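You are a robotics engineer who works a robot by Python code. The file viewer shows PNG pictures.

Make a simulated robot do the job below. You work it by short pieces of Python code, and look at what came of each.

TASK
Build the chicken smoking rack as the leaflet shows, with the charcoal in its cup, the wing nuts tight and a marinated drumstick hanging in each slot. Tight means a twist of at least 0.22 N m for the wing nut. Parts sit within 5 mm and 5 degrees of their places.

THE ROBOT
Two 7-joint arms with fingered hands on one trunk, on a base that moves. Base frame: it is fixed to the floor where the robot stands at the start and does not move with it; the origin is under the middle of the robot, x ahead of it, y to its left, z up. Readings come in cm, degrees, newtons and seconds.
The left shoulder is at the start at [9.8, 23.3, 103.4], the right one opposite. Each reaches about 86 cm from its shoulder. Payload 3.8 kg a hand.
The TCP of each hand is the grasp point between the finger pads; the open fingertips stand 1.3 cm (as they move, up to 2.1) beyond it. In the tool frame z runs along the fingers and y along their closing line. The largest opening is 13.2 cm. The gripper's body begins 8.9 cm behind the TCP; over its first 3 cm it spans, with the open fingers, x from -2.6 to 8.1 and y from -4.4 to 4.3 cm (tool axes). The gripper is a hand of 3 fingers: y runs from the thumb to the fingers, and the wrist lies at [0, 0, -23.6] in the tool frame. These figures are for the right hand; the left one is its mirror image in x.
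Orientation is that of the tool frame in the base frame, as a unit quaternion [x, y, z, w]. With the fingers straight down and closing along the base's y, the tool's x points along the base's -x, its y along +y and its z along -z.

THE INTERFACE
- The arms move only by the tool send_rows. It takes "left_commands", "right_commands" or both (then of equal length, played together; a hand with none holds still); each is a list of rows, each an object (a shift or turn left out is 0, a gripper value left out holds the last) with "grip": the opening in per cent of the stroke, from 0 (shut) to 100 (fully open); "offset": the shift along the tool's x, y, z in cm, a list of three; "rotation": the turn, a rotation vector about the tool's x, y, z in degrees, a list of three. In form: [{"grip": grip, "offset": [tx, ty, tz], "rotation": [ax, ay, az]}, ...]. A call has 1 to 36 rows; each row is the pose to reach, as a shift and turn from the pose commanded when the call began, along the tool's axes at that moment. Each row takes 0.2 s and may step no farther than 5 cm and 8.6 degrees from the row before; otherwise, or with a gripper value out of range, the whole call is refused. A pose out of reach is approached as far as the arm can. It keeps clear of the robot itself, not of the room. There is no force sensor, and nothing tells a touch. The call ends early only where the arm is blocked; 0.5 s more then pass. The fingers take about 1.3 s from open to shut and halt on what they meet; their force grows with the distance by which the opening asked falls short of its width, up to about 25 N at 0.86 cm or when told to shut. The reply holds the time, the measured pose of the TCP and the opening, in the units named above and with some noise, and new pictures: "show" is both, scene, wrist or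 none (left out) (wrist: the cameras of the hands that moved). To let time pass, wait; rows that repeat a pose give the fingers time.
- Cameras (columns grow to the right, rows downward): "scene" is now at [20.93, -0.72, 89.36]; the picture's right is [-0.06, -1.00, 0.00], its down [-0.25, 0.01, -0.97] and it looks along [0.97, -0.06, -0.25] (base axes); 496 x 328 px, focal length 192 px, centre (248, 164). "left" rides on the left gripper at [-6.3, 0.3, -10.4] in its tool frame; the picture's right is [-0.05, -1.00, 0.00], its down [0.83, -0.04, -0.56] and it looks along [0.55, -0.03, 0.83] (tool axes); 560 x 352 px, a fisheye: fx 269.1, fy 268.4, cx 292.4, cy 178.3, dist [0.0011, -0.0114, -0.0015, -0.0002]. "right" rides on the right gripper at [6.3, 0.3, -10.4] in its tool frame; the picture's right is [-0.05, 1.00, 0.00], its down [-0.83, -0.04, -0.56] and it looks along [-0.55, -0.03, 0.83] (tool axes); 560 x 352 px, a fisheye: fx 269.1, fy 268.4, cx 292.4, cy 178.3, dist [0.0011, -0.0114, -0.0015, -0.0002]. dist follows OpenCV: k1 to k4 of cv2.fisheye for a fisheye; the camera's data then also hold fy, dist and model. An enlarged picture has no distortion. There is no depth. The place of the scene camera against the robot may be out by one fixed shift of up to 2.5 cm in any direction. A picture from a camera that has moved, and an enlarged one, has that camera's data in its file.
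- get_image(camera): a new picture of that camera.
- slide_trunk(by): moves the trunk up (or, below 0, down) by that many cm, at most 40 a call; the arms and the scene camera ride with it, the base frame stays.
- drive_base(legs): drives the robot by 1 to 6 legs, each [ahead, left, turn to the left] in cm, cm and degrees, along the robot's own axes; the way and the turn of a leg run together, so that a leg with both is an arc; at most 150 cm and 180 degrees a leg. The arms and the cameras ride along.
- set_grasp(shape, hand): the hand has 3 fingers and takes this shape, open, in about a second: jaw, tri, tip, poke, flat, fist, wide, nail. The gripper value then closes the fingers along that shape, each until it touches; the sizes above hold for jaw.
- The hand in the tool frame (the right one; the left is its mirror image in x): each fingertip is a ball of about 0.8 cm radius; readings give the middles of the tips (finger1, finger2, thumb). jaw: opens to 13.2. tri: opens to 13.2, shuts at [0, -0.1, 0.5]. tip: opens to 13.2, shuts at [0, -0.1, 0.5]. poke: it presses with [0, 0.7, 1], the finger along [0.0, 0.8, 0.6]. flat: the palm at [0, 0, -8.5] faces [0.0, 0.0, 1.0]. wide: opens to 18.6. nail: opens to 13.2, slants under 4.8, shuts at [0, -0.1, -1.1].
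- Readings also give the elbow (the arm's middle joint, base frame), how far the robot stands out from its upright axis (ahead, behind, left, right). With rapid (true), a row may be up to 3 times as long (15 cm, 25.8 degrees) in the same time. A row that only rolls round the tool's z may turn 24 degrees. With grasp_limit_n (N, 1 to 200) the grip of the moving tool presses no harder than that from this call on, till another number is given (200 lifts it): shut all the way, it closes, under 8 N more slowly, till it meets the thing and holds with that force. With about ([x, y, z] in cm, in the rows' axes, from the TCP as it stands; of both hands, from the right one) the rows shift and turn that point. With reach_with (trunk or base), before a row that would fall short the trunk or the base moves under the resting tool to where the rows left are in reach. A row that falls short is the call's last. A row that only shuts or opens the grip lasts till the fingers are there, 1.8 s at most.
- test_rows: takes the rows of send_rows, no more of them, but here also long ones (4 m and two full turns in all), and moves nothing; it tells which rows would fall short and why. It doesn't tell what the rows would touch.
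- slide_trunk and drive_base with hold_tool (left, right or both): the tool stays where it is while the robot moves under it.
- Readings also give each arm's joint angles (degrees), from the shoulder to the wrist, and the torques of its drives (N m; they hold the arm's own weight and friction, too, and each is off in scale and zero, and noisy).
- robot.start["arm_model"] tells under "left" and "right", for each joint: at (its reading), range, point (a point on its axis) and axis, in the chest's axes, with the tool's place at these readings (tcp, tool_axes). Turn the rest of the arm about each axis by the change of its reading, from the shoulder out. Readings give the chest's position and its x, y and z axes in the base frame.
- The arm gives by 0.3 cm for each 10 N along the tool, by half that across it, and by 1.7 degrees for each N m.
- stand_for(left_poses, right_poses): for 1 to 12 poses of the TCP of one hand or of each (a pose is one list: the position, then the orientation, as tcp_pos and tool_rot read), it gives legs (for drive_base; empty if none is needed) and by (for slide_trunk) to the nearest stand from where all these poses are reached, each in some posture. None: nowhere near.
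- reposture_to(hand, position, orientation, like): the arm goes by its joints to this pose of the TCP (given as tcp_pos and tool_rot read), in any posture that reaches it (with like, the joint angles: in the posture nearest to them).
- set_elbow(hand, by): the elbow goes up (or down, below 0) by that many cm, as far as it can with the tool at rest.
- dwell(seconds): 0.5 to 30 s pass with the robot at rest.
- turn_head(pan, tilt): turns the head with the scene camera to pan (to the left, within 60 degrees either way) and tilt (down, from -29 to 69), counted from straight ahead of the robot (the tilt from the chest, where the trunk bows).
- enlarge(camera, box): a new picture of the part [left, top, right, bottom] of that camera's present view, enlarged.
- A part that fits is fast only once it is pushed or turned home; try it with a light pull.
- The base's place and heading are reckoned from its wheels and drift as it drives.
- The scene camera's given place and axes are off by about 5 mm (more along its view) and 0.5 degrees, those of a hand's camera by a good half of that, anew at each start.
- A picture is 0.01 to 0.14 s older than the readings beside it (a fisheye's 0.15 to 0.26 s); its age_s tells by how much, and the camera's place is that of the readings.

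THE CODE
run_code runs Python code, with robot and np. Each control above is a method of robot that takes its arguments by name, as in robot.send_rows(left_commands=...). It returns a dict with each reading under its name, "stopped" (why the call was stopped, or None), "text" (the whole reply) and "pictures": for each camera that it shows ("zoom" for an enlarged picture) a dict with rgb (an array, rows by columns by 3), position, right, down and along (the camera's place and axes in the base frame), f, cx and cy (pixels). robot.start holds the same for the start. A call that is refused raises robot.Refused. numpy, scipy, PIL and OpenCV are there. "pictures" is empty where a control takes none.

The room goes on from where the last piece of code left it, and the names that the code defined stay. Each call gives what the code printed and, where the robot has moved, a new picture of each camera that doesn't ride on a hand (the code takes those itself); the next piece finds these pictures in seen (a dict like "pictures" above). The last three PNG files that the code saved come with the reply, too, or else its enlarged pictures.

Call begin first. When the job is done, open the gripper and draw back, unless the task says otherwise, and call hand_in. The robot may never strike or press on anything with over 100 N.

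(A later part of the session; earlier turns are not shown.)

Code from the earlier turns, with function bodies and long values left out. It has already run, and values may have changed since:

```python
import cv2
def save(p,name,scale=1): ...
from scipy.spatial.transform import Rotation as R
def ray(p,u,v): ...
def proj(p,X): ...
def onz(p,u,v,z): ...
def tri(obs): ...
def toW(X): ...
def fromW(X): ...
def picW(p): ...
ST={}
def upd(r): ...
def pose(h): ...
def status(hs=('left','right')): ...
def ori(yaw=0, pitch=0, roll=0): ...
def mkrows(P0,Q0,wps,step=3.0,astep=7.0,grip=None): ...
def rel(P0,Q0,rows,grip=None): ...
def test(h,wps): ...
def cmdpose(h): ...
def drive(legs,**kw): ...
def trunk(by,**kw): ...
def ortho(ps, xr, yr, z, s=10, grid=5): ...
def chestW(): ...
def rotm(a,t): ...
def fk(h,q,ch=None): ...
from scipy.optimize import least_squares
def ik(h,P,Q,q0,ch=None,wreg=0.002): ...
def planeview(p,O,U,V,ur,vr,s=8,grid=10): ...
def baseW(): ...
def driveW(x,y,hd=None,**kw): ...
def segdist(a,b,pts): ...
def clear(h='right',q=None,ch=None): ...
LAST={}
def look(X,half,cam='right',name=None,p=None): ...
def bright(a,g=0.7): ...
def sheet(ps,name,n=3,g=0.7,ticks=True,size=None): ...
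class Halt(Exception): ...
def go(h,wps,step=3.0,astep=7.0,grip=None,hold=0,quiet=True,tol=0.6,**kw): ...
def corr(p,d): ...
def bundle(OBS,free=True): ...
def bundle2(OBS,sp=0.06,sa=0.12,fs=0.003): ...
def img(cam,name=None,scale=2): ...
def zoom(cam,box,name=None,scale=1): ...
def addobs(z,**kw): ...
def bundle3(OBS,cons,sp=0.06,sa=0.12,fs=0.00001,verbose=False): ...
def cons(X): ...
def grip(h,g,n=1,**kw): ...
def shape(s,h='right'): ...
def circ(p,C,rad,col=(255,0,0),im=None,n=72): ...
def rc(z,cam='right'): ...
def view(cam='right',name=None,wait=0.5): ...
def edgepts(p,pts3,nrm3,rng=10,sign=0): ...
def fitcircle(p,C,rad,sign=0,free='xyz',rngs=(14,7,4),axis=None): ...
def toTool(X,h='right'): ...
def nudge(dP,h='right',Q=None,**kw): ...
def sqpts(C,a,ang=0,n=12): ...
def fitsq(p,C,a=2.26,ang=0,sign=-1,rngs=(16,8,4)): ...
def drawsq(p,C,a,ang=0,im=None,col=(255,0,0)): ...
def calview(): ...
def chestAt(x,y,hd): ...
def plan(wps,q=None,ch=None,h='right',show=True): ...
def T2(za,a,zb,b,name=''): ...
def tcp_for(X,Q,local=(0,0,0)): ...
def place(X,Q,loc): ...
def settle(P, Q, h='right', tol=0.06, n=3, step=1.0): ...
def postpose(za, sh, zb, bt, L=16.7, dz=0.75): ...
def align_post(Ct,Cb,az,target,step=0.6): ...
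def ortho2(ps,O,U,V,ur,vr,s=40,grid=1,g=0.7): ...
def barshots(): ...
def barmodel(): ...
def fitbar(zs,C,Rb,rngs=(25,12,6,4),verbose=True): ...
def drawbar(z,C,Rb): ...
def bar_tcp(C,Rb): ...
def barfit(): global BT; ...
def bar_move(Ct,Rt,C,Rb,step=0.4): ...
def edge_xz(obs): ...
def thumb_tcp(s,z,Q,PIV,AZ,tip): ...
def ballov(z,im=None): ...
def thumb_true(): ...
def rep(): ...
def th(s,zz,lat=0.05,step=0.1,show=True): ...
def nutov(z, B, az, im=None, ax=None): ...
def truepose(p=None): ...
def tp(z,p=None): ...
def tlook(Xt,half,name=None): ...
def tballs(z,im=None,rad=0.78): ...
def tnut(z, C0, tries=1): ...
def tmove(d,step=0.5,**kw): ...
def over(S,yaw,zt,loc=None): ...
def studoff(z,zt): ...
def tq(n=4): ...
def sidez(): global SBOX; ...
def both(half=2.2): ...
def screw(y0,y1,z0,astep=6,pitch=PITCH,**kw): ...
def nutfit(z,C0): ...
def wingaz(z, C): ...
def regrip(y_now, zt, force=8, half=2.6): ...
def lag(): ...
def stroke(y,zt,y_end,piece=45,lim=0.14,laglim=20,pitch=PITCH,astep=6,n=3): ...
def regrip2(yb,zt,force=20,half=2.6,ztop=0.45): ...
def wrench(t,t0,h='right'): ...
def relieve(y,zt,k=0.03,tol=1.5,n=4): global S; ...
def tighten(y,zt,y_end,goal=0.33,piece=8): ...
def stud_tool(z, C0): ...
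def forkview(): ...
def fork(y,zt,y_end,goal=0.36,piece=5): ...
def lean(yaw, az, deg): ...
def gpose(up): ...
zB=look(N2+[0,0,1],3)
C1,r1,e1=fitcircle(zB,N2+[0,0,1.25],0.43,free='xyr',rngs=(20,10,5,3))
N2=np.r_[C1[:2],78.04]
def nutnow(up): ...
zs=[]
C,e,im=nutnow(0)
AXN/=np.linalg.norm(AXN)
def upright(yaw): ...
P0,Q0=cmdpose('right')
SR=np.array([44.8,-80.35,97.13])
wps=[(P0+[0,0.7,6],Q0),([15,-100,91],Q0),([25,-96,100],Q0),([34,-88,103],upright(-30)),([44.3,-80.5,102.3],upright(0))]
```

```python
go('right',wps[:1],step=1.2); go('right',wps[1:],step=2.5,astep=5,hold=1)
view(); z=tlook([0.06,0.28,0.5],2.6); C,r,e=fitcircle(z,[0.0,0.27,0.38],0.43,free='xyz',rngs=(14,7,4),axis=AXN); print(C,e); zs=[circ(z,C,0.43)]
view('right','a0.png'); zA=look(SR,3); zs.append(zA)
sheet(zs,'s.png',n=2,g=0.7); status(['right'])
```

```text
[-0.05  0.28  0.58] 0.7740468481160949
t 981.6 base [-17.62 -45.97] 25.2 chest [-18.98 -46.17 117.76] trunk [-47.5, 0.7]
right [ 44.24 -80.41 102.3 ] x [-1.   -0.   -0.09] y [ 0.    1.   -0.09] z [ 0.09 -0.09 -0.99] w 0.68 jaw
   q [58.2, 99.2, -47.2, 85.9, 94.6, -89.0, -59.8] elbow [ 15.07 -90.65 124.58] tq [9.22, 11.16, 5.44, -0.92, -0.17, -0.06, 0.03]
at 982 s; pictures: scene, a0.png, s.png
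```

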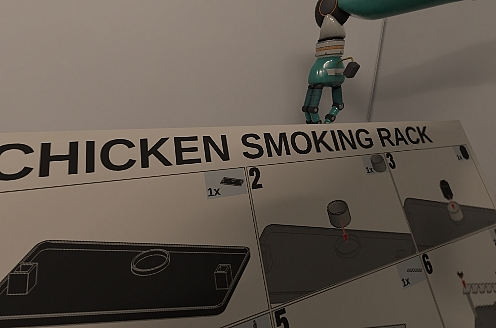

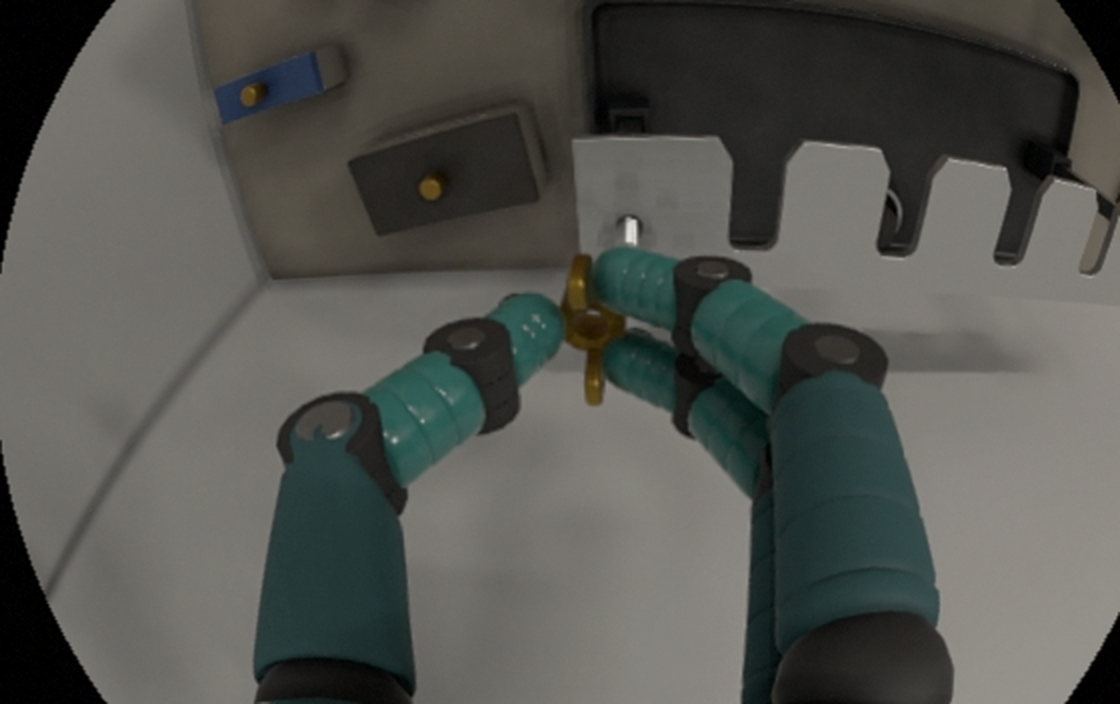

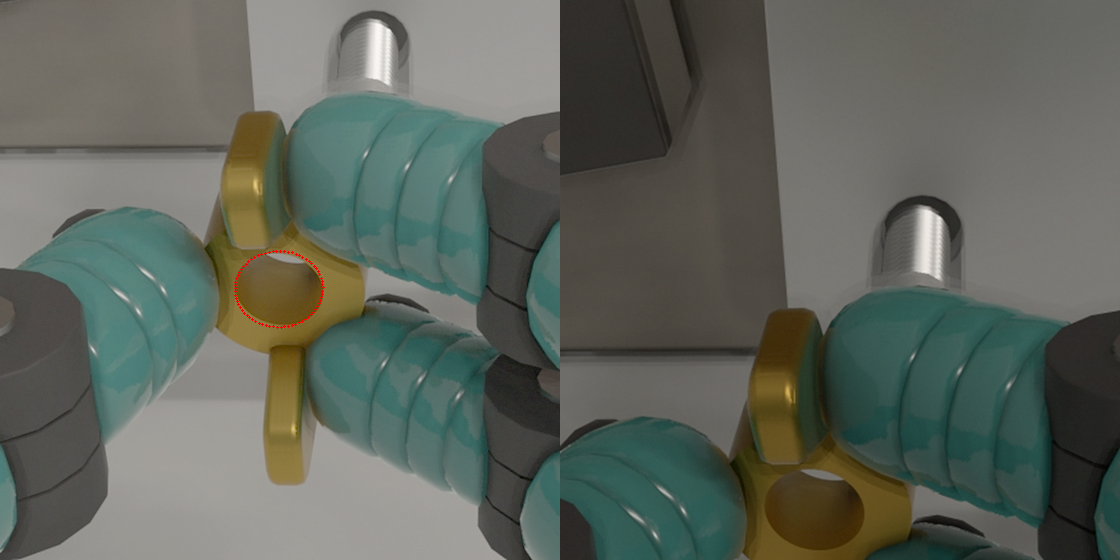

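```python
def holefit(z,C,ax,D=None,fixax=False,sign=0):
    # top rim and the visible arc of the bottom rim of the nut's hole
    C=np.array(C,float); ax=np.array(ax,float); Dv=1.15 if D is None else D
    t=np.linspace(0,2*np.pi,120,endpoint=False); U0=np.stack([np.cos(t),np.sin(t),0*t],1); up=np.sign(ax[2])
    def geom(x):
        a_=ax+np.r_[x[3:5],0]*(0 if fixax else 1); a_/=np.linalg.norm(a_); U=R.align_vectors([a_],[[0,0,up]])[0].apply(U0); d=Dv+(x[5] if D is None else 0)
        return C+x[:3]+0.43*U,C+x[:3]-d*a_+0.43*U,U,a_,d
    x=np.zeros(6)
    for rng in (12,8,5,3,3):
        T_,B_,U,a_,d=geom(x); poly=proj(z,C+x[:3]+0.40*U).astype(np.float32)
        ins=np.array([cv2.pointPolygonTest(poly,(float(u),float(v)),True)>min(rng,4)*0.5 for u,v in proj(z,B_)])
        e1,n1=edgepts(z,T_,U,rng); e2,n2=edgepts(z,B_[ins],U[ins],min(rng,6),sign)
        def f(x_):
            T_,B_,U,a_,d=geom(x_); return np.r_[np.sum((proj(z,T_)-e1[:,:2])*n1,1),2*np.sum((proj(z,B_[ins])-e2[:,:2])*n2,1),0.01*x_]
        s=least_squares(f,x,loss='cauchy',f_scale=0.7); x=s.x
    T_,B_,U,a_,d=geom(x); im=bright(z['rgb'],0.7).copy()
    for u,v in proj(z,np.r_[T_[::3],B_[ins][::2]]): cv2.circle(im,(int(u),int(v)),1,(255,0,0),-1)
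    return C+x[:3],a_,d,float(np.median(np.abs(s.fun))),int(ins.sum()),im
o=holefit(zB,N2+[0,0,1.25],[0,0,1.0],fixax=True); print(o[:5]); DH=o[2]; zs=[o[5]]
z=tlook([0.0,0.28,0.45],1.3); o=holefit(z,[0.02,0.28,0.42],[-0.09,-0.14,-0.99],D=DH); print(o[:5]); zs.append(o[5])
view(wait=1.0); z=tlook([0.0,0.28,0.45],1.3); o=holefit(z,o[0],o[1],D=DH); print(o[:5]); zs.append(o[5])
sheet(zs,'s.png',n=3,g=1)
```

```text
(array([  12.18, -105.55,   79.38]), array([0., 0., 1.]), np.float64(1.0326413961316914), 0.029401907197045895, 33)
(array([0.05, 0.28, 0.42]), array([-0.11, -0.15, -0.98]), np.float64(1.0326413961316914), 0.24713092387311172, 13)
(array([0.05, 0.28, 0.42]), array([-0.11, -0.16, -0.98]), np.float64(1.0326413961316914), 0.25945031163113375, 13)
at 983 s; pictures: scene, s.png
```

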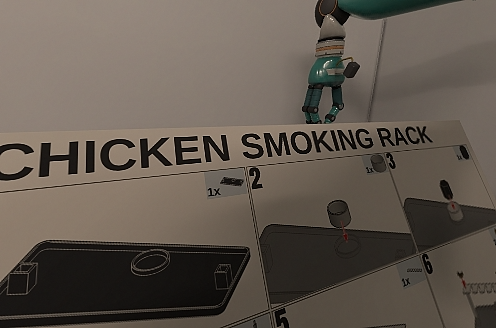

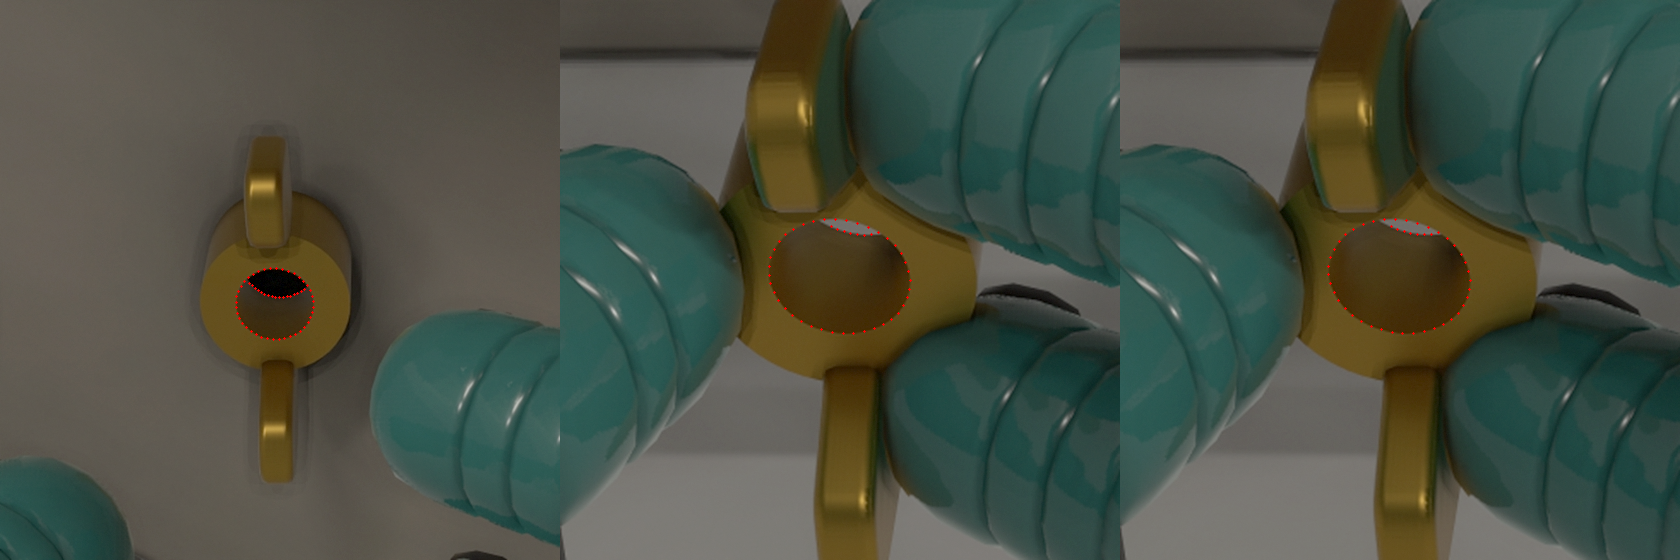

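```python
AXN=o[1]+[0,-0.015,0]; AXN/=np.linalg.norm(AXN); CN=o[0]; RO=np.array([0.06,0.05,0])
def bar_hole(z,uv,zbar=95.43):
    X=onz(z,uv[0],uv[1],zbar); C,r,e=fitcircle(z,X,0.5,free='xyr',rngs=(6,4,3)); return X,C,r,e
X,Cc,r,e=bar_hole(zA,(362,238)); print(X,Cc,r,e)
Pt,Qt_=truepose(); Pc,Qc=cmdpose('right'); print(Pt,Pc)
SR=np.r_[X[:2],97.13]
def hover(S_,yaw,gap):
    Q=upright(yaw); return S_+[0,0,gap+1.25]-Q.apply(CN-RO),Q
def studview(gap):
    view(); Pc,Qc=cmdpose('right')
    z=tlook(CN-AXN*(1.25+gap+0.8),1.8)
    im=bright(z['rgb'],0.8).copy(); t=np.linspace(0,2*np.pi,24,endpoint=False); U=R.align_vectors([AXN],[[0,0,-1]])[0].apply(np.stack([np.cos(t),np.sin(t),0*t],1))
    for dd,rr,col in((gap+1.25+0.1,0.4,(255,0,0)),(gap+1.25+1.7,0.5,(0,255,0)),(gap+1.25+1.7,0.4,(0,0,255))):
        for u,v in proj(z,CN-AXN*dd+rr*U): cv2.circle(im,(int(u),int(v)),1,col,-1)
    return z,im
go('right',[hover(SR,90,3.2)],step=1.0,astep=8,hold=1)
z1,im1=studview(3.2)
go('right',[hover(SR,0,3.2)],step=1.0,astep=8,hold=1)
z2,im2=studview(3.2)
z=tlook([0.0,0.28,0.45],1.3); o=holefit(z,CN,AXN,D=DH); print(o[:5])
sheet([im1,im2,o[5]],'s.png',n=3,g=1)
```

```text
[ 44.95 -79.44  95.43] [ 44.91 -79.44  95.43] 0.5055911892899958 0.5737087996447714
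[ 44.34 -80.48 102.39] [ 44.3 -80.5 102.3]
Traceback (most recent call last):
  File "code170", line 20, in <module>
    z=tlook([0.0,0.28,0.45],1.3); o=holefit(z,CN,AXN,D=DH); print(o[:5])
                                    ~~~~~~~^^^^^^^^^^^^^^^
  File "code169", line 15, in holefit
    s=least_squares(f,x,loss='cauchy',f_scale=0.7); x=s.x
  File "code169", line 14, in f
    T_,B_,U,a_,d=geom(x_); return np.r_[np.sum((proj(z,T_)-e1[:,:2])*n1,1),2*np.sum((proj(z,B_[ins])-e2[:,:2])*n2,1),0.01*x_]
                                                                                                     ~~^^^^^^
IndexError: too many indices for array: array is 1-dimensional, but 2 were indexed
at 990 s; pictures: scene, 2081_zoom.png, 2085_zoom.png, 2086_zoom.png
```

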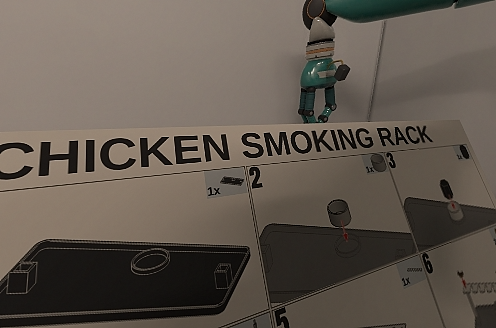

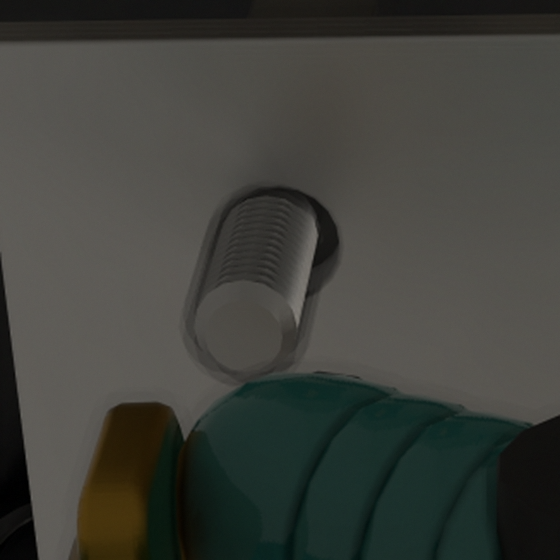

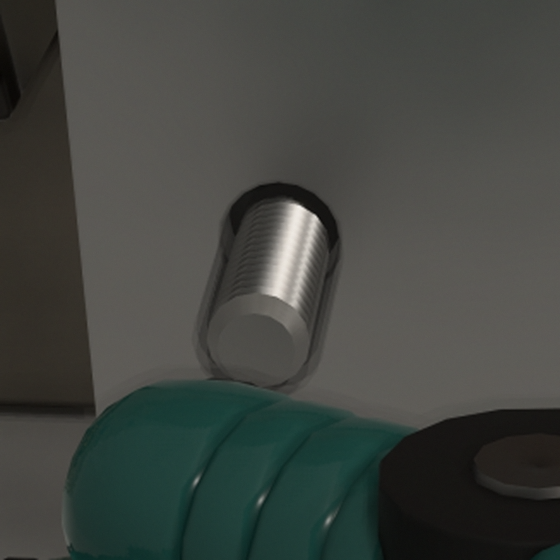

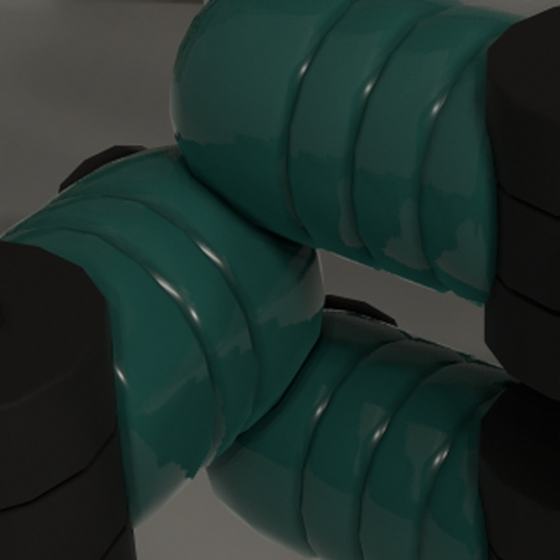

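```python
grip('right',60)
go('right',[([42,-80,105],ori(0))],step=1.5,hold=1)
view('right','a0.png'); p1=LAST['right']
save(ortho([p1],(20,58),(-110,-55),78.5,s=18),'a1.png')
```

```text
at 993 s; pictures: scene, a0.png, a1.png
```

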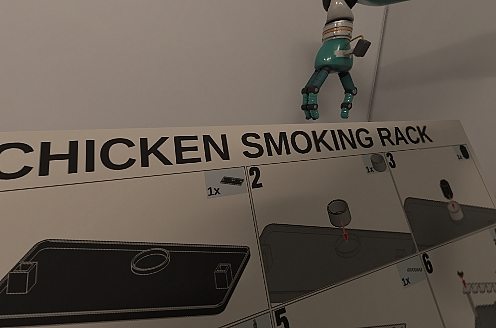

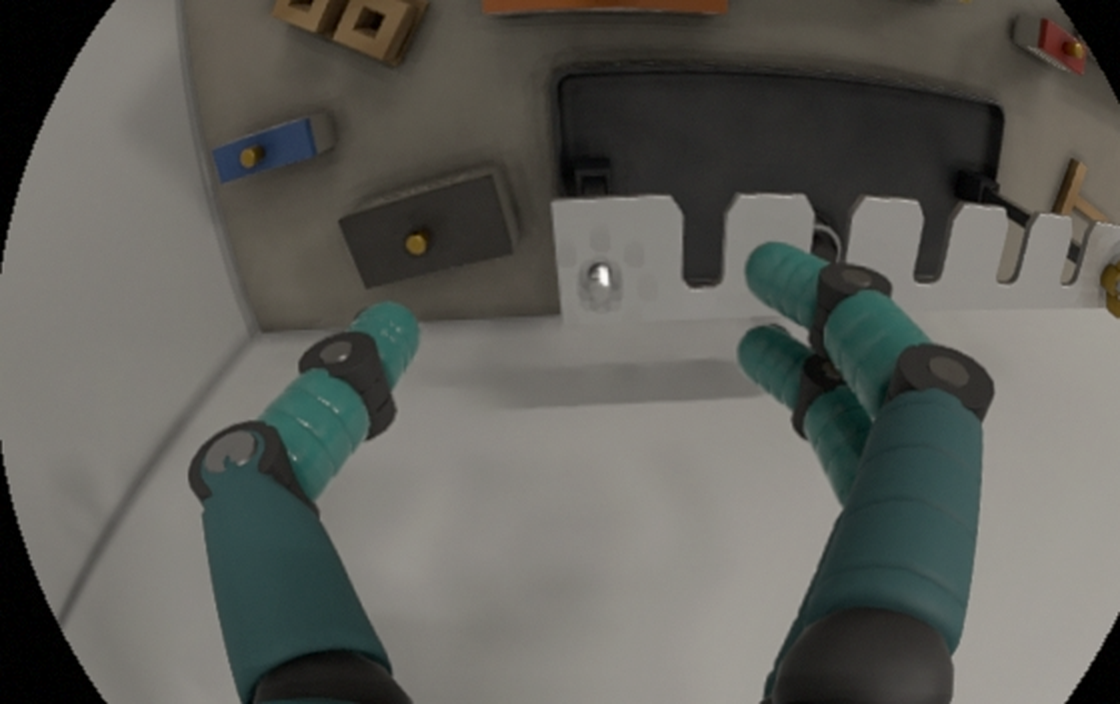

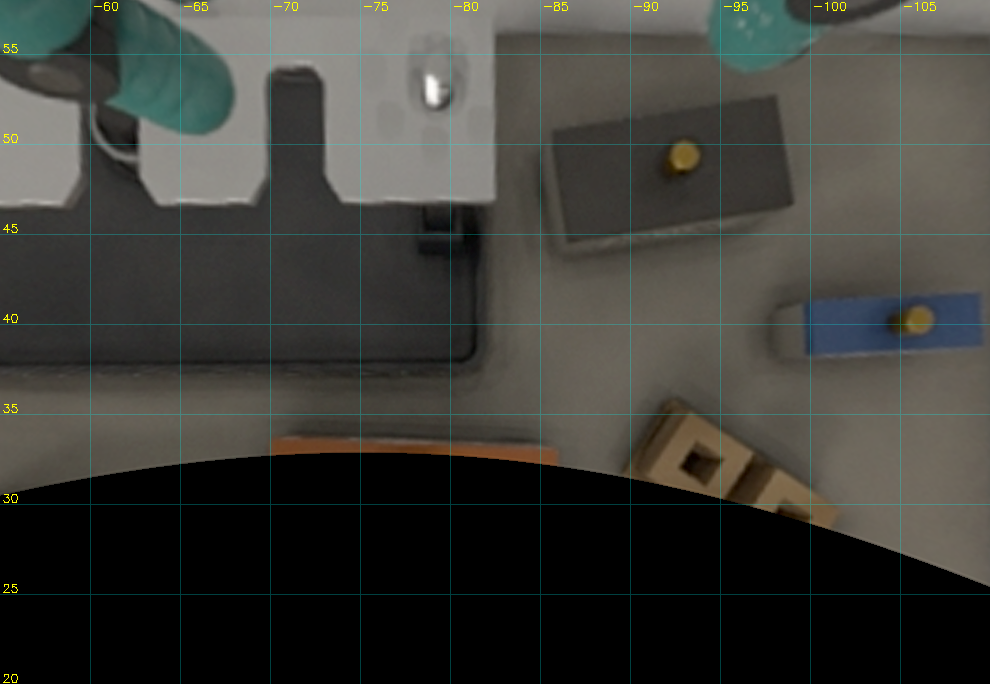

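```python
go('right',[([43,-82,105],ori(-60)),([44,-82,105],ori(-120)),([44.5,-82,105],ori(-180))],step=1.5,astep=8,hold=1)
view('right','a0.png'); p2=LAST['right']
save(ortho([p2],(20,58),(-110,-45),78.5,s=16),'a1.png')
```

```text
at 998 s; pictures: scene, a0.png, a1.png
```

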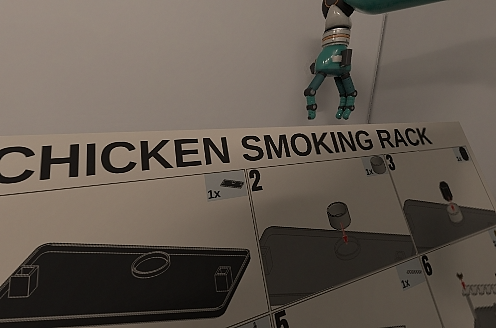

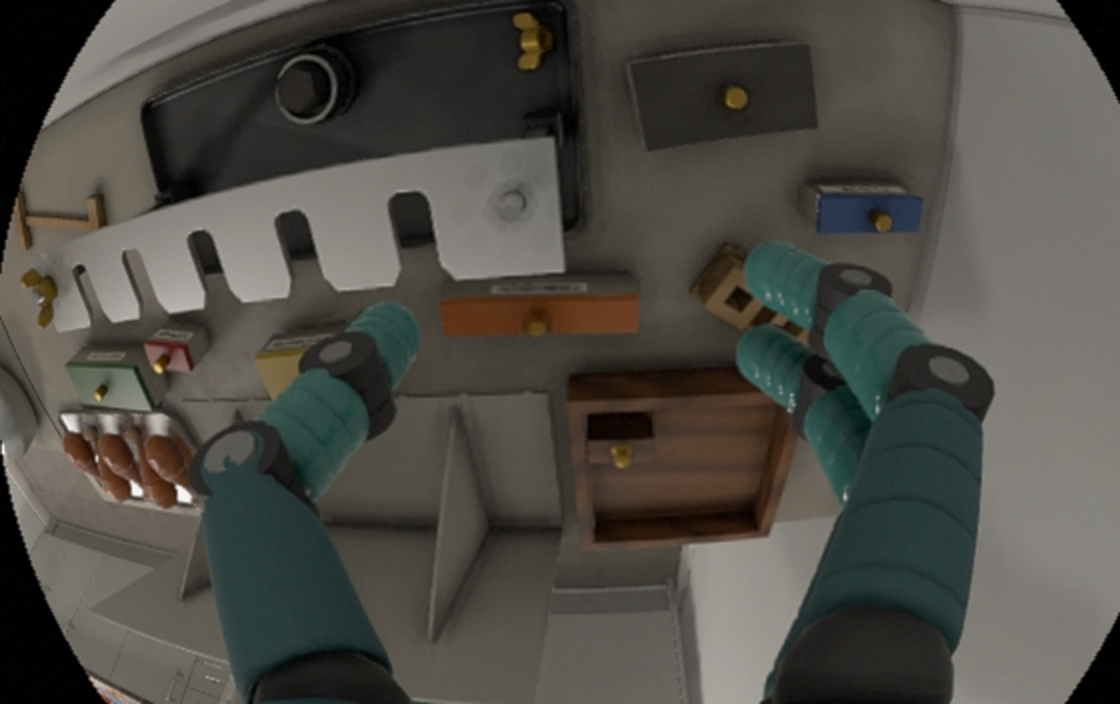

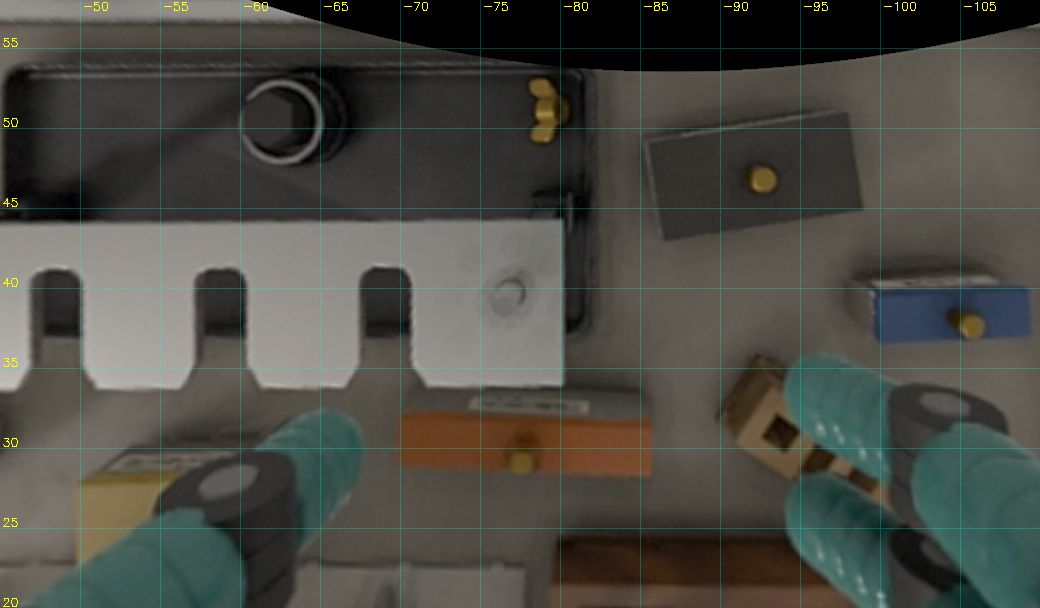

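```python
zA=look([51.1,-79.5,79],4.5)
q=plan([([44.5,-84,105],ori(-90)),([46,-88,104],ori(0)),([49,-86,103],ori(90))])
save(bright(zA['rgb'],0.55),'s.png',2)
```

```text
[ 44.5 -84.  105. ] q [ 62.  98. -49.  72. 100. -96.  18.] err 0.0 clr [15.7 18.8 22.1 25.4] elbow [ 15.5 -90.3 124.9] wrist [ 44.5 -84.  128.6]
[ 46 -88 104] q [ 61.  96. -48.  62.  98. -96. -81.] err 0.0 clr [15.1 18.1 22.7 21.6] elbow [ 16.4 -89.8 123.9] wrist [ 46.  -88.  127.6]
[ 49 -86 103] q [  65.   88.  -46.   55.   91.  -99. -171.] err 0.3 clr [12.8 15.2 25.2 23.5] elbow [ 19.2 -87.3 122. ] wrist [ 48.7 -85.8 126.6]
at 998 s; pictures: s.png
```

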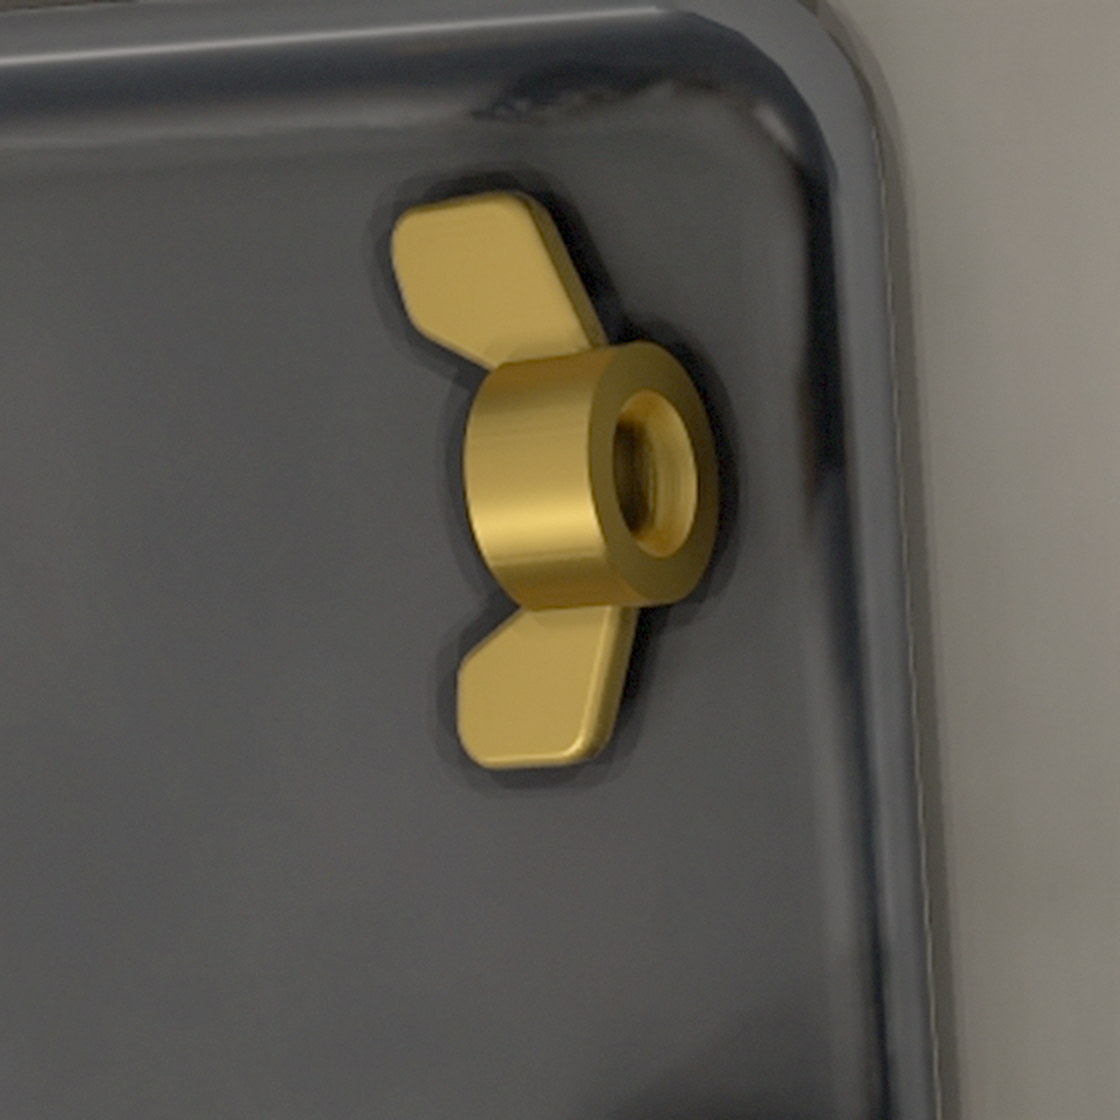

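```python
zN=zA; pN=p2
Ph=np.array([30,-80,109.])
cam=LAST['scene']['position']; cam=view('scene',wait=0)['position']; d=Ph-cam; azv=np.degrees(np.arctan2(d[1],d[0])); print(cam,azv,np.linalg.norm(d))
q=plan([([40,-82,107],ori(-150)),(Ph,ori(azv-90)),(Ph,ori(azv))])
```

```text
[  3.25 -45.38 107.7 ] -52.304664655169816 43.76732390988532
[ 40 -82 107] q [ 62. 107. -50.  86. 107. -94.  85.] err 0.0 clr [16.7 19.9 17.6 27.1] elbow [ 12.  -92.1 127.9] wrist [ 40.  -82.  130.6]
[ 30. -80. 109.] q [ 63. 126. -54. 110. 118. -86.  84.] err 0.0 clr [20.5 23.4  8.1 19.4] elbow [  3.4 -93.6 133.3] wrist [ 30.  -80.  132.6]
[ 30. -80. 109.] q [ 70. 124. -59. 111. 116. -88.  -4.] err 0.0 clr [22.2 24.4  8.1 13.8] elbow [  3.6 -94.1 132.3] wrist [ 30.  -80.  132.6]
at 998 s; pictures: none, as the robot has not moved
```

```python
go('right',[([40,-82,107],ori(-150)),(Ph,ori(azv-90))],step=2,hold=1)
grip('right',8)
upd(robot.turn_head(pan=-60,tilt=-10))
def handpic(plane,s=22,zr=(-30,4),ur=(-10,10)):
    p=view('scene'); P,Q=pose('right'); zs=[look(P+Q.apply([0,0,zc]),13,cam='scene') for zc in(-24,-13,-3)]
    H=int((zr[1]-zr[0])*s);Wd=int((ur[1]-ur[0])*s); us=ur[0]+(np.arange(Wd)+.5)/s; vs=zr[0]+(np.arange(H)+.5)/s
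    T=np.zeros((H,Wd,3)); T[...,plane]=us[None]; T[...,2]=vs[:,None]; X=P+Q.apply(T.reshape(-1,3)).reshape(H,Wd,3); out=np.zeros((H,Wd,3),np.uint8)
    for z in [p]+[z for z in zs if z is not None]:
        uv=proj(z,X).astype(np.float32); h,w=z['rgb'].shape[:2]; m=(uv[...,0]>=1)&(uv[...,0]<w-1)&(uv[...,1]>=1)&(uv[...,1]<h-1)
        out[m]=cv2.remap(z['rgb'],uv[...,0]-.5,uv[...,1]-.5,cv2.INTER_CUBIC)[m]
    out=bright(out,0.55).copy(); ov=out.copy()
    for u in range(ur[0],ur[1],2): cv2.line(ov,(int((u-ur[0])*s),0),(int((u-ur[0])*s),H),(255,255,0),1)
    for v in range(zr[0],zr[1],2): cv2.line(ov,(0,int((v-zr[0])*s)),(Wd,int((v-zr[0])*s)),(255,255,0),1)
    out=cv2.addWeighted(ov,0.3,out,0.7,0)
    for u in range(ur[0],ur[1],2): cv2.putText(out,str(u),(int((u-ur[0])*s)+2,H-4),0,0.4,(255,0,0),1)
    for v in range(zr[0],zr[1],2): cv2.putText(out,str(v),(2,int((v-zr[0])*s)-2),0,0.4,(255,0,0),1)
    return out
h1=handpic(0,s=28)
go('right',[(Ph,ori(azv))],astep=8,hold=1)
h2=handpic(1,s=28)
save(np.hstack([h1,h2]),'s.png'); print(ST['right_fingertips'])
```

```text
[[1.25, 1.31, 0.52], [-1.19, 1.35, 0.39], [0.0, -1.41, 0.48]]
at 1008 s; pictures: scene, s.png
```

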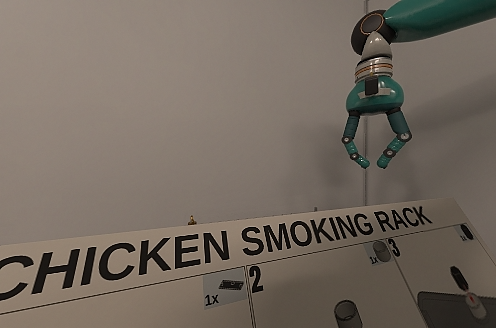

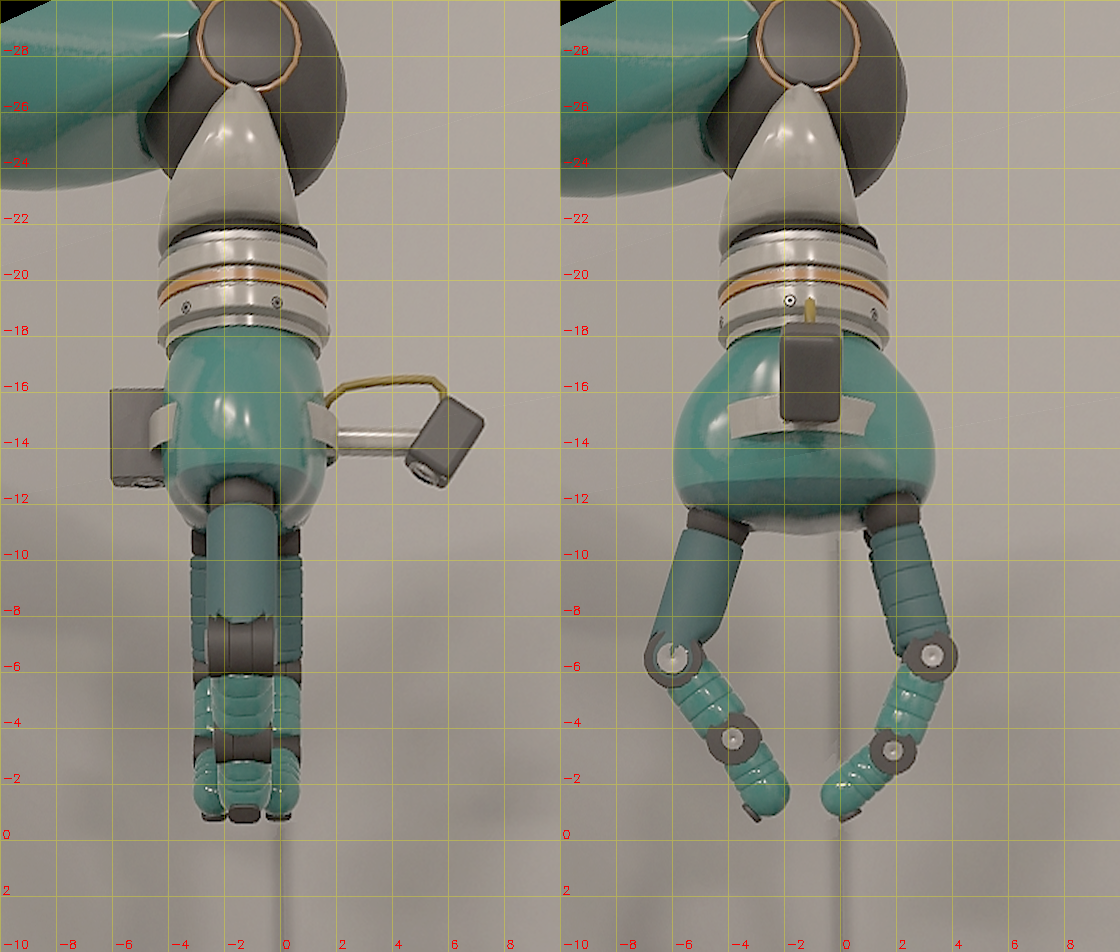

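```python
q=plan([([40,-86,104],ori(0)),([47,-90,99],ori(45)),([49,-88,96],ori(75))])
go('right',[([40,-86,104],ori(0)),([47,-90,100],ori(45))],step=2.5,hold=1)
view('right','a0.png'); p3=LAST['right']; z3=look([51.1,-79.5,79],4.5); z3b=look([46,-80,95.3],4); z3c=look([45,-79.5,80],4)
go('right',[([48,-88,100],ori(75))],step=2,hold=1)
view('right','a1.png'); p4=LAST['right']; z4=look([51.1,-79.5,79],4.5); z4b=look([46,-80,95.3],4); z4c=look([45,-79.5,80],4)
sheet([z3,z3b,z3c,z4,z4b,z4c],'s.png',n=3,g=0.55)
```

```text
[ 40 -86 104] q [ 67. 110. -63.  84. 109. -87. -72.] err 0.0 clr [19.3 22.  10.4 13.6] elbow [ 10.8 -92.5 128.3] wrist [ 40.  -86.  127.6]
[ 47 -90  99] q [  66.   95.  -65.   57.  104.  -87. -131.] err 0.0 clr [14.4 17.3 21.1 19.4] elbow [ 17.1 -89.2 123.4] wrist [ 47.  -90.  122.6]
[ 49 -88  96] q [  66.   89.  -64.   52.  102.  -85. -160.] err 0.0 clr [12.3 14.7 27.  28.2] elbow [ 19.2 -87.5 121.4] wrist [ 49.  -88.  119.6]
at 1014 s; pictures: scene, a0.png, a1.png, s.png
```

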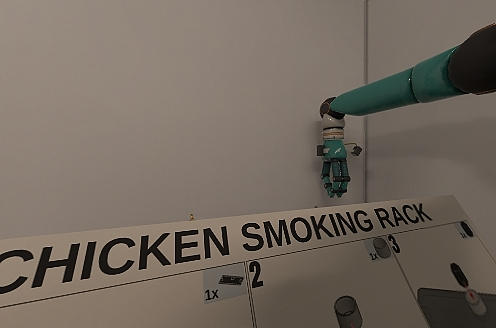

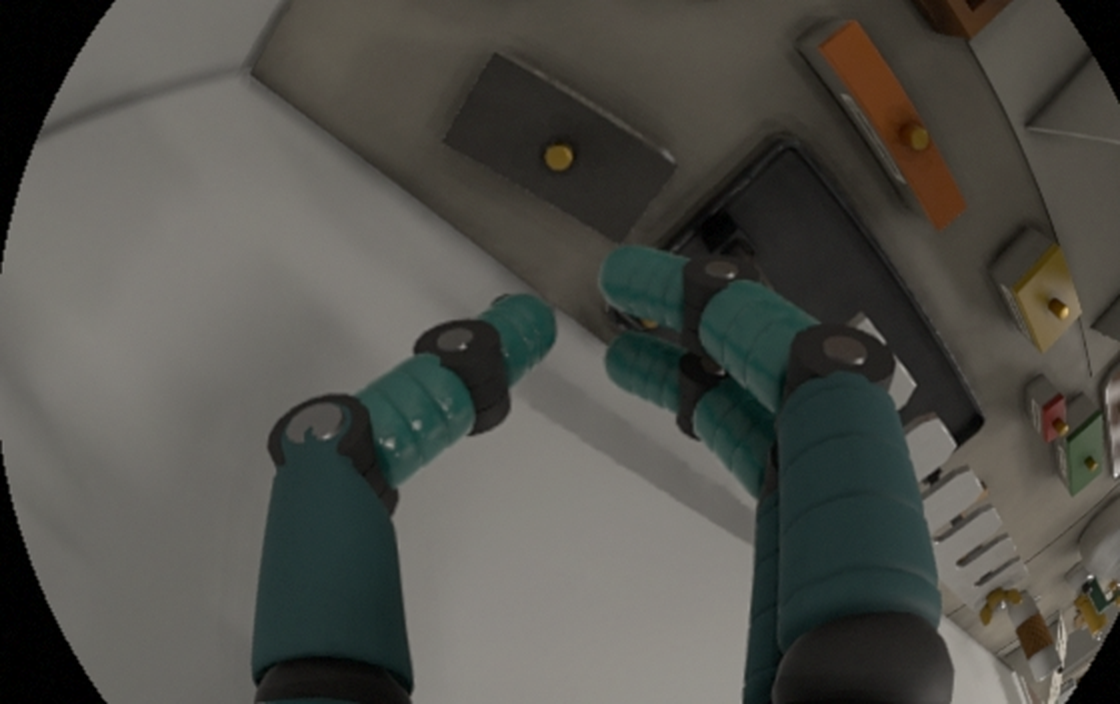

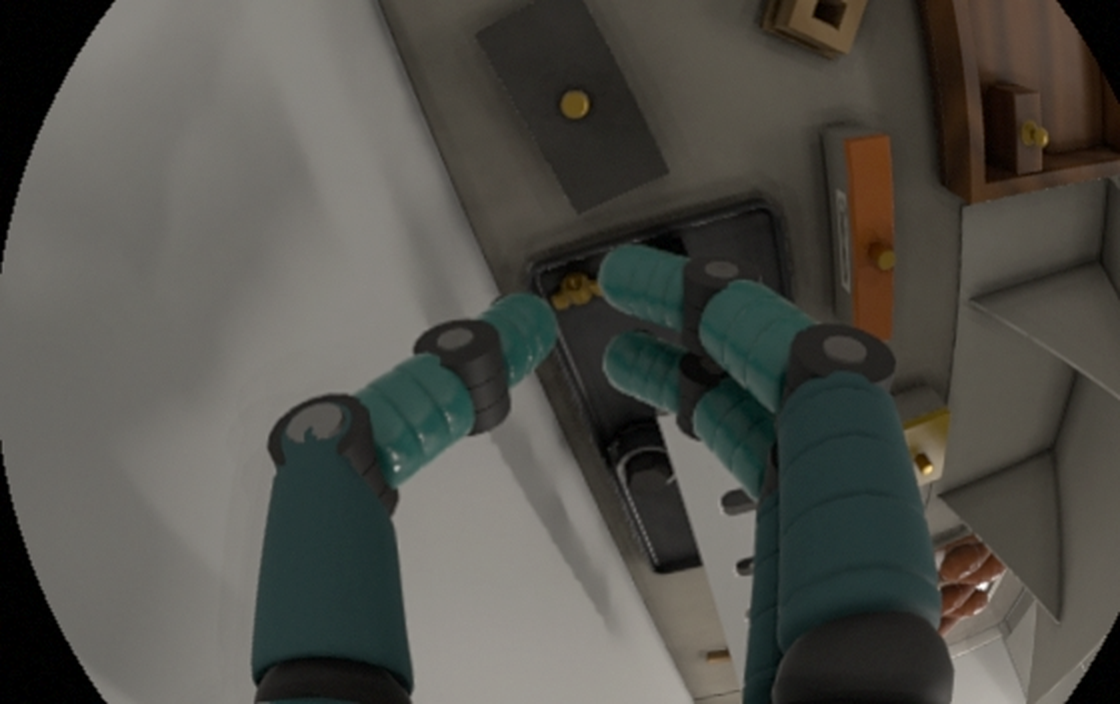

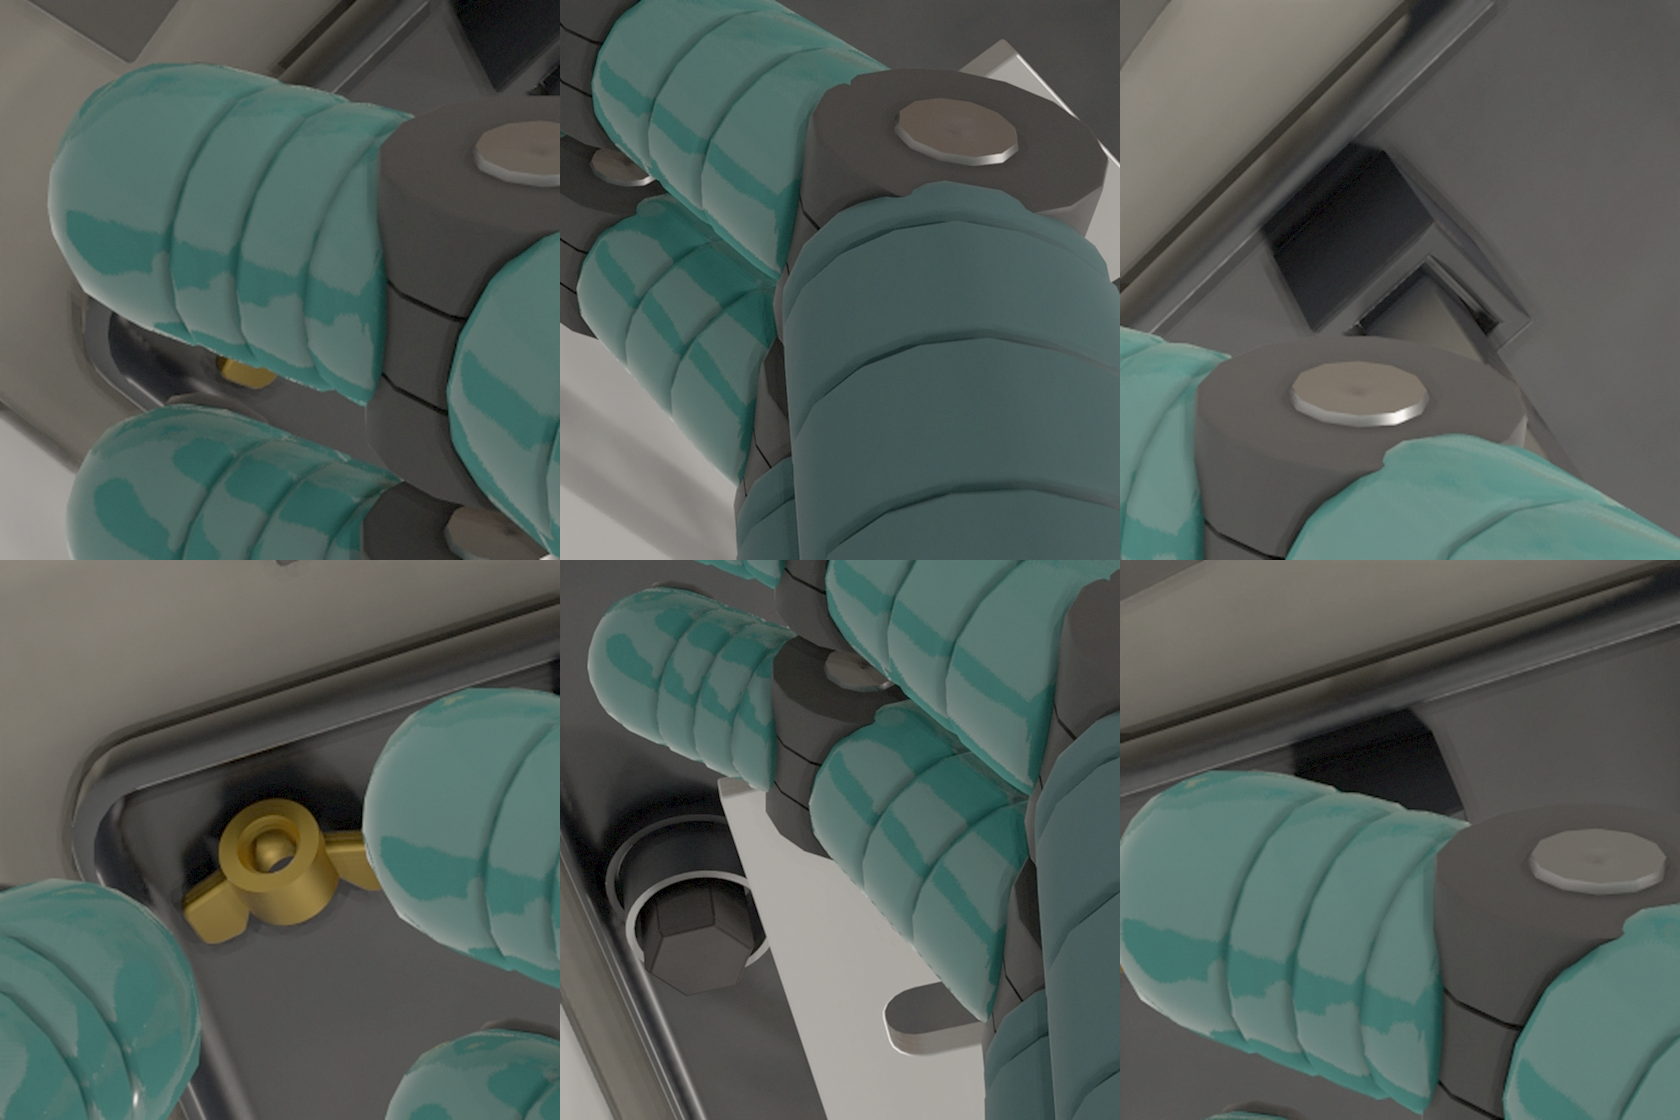

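```python
go('right',[([46.5,-88,101],ori(75))],step=2)
grip('right',70)
view('right','a0.png'); p4=LAST['right']; z4=look([51.1,-79.5,79],4.5); z4b=look([46,-80,95.3],4); z4c=look([45,-79.5,80],4)
go('right',[([46,-83,101],ori(30))],step=2,hold=1)
view('right','a1.png'); p3=LAST['right']; z3=look([51.1,-79.5,79],4.5); z3b=look([46,-80,95.3],4); z3c=look([45,-79.5,80],4)
sheet([z3,z3b,z3c,z4,z4b,z4c],'s.png',n=3,g=0.55)
```

```text
at 1019 s; pictures: scene, a0.png, a1.png, s.png
```

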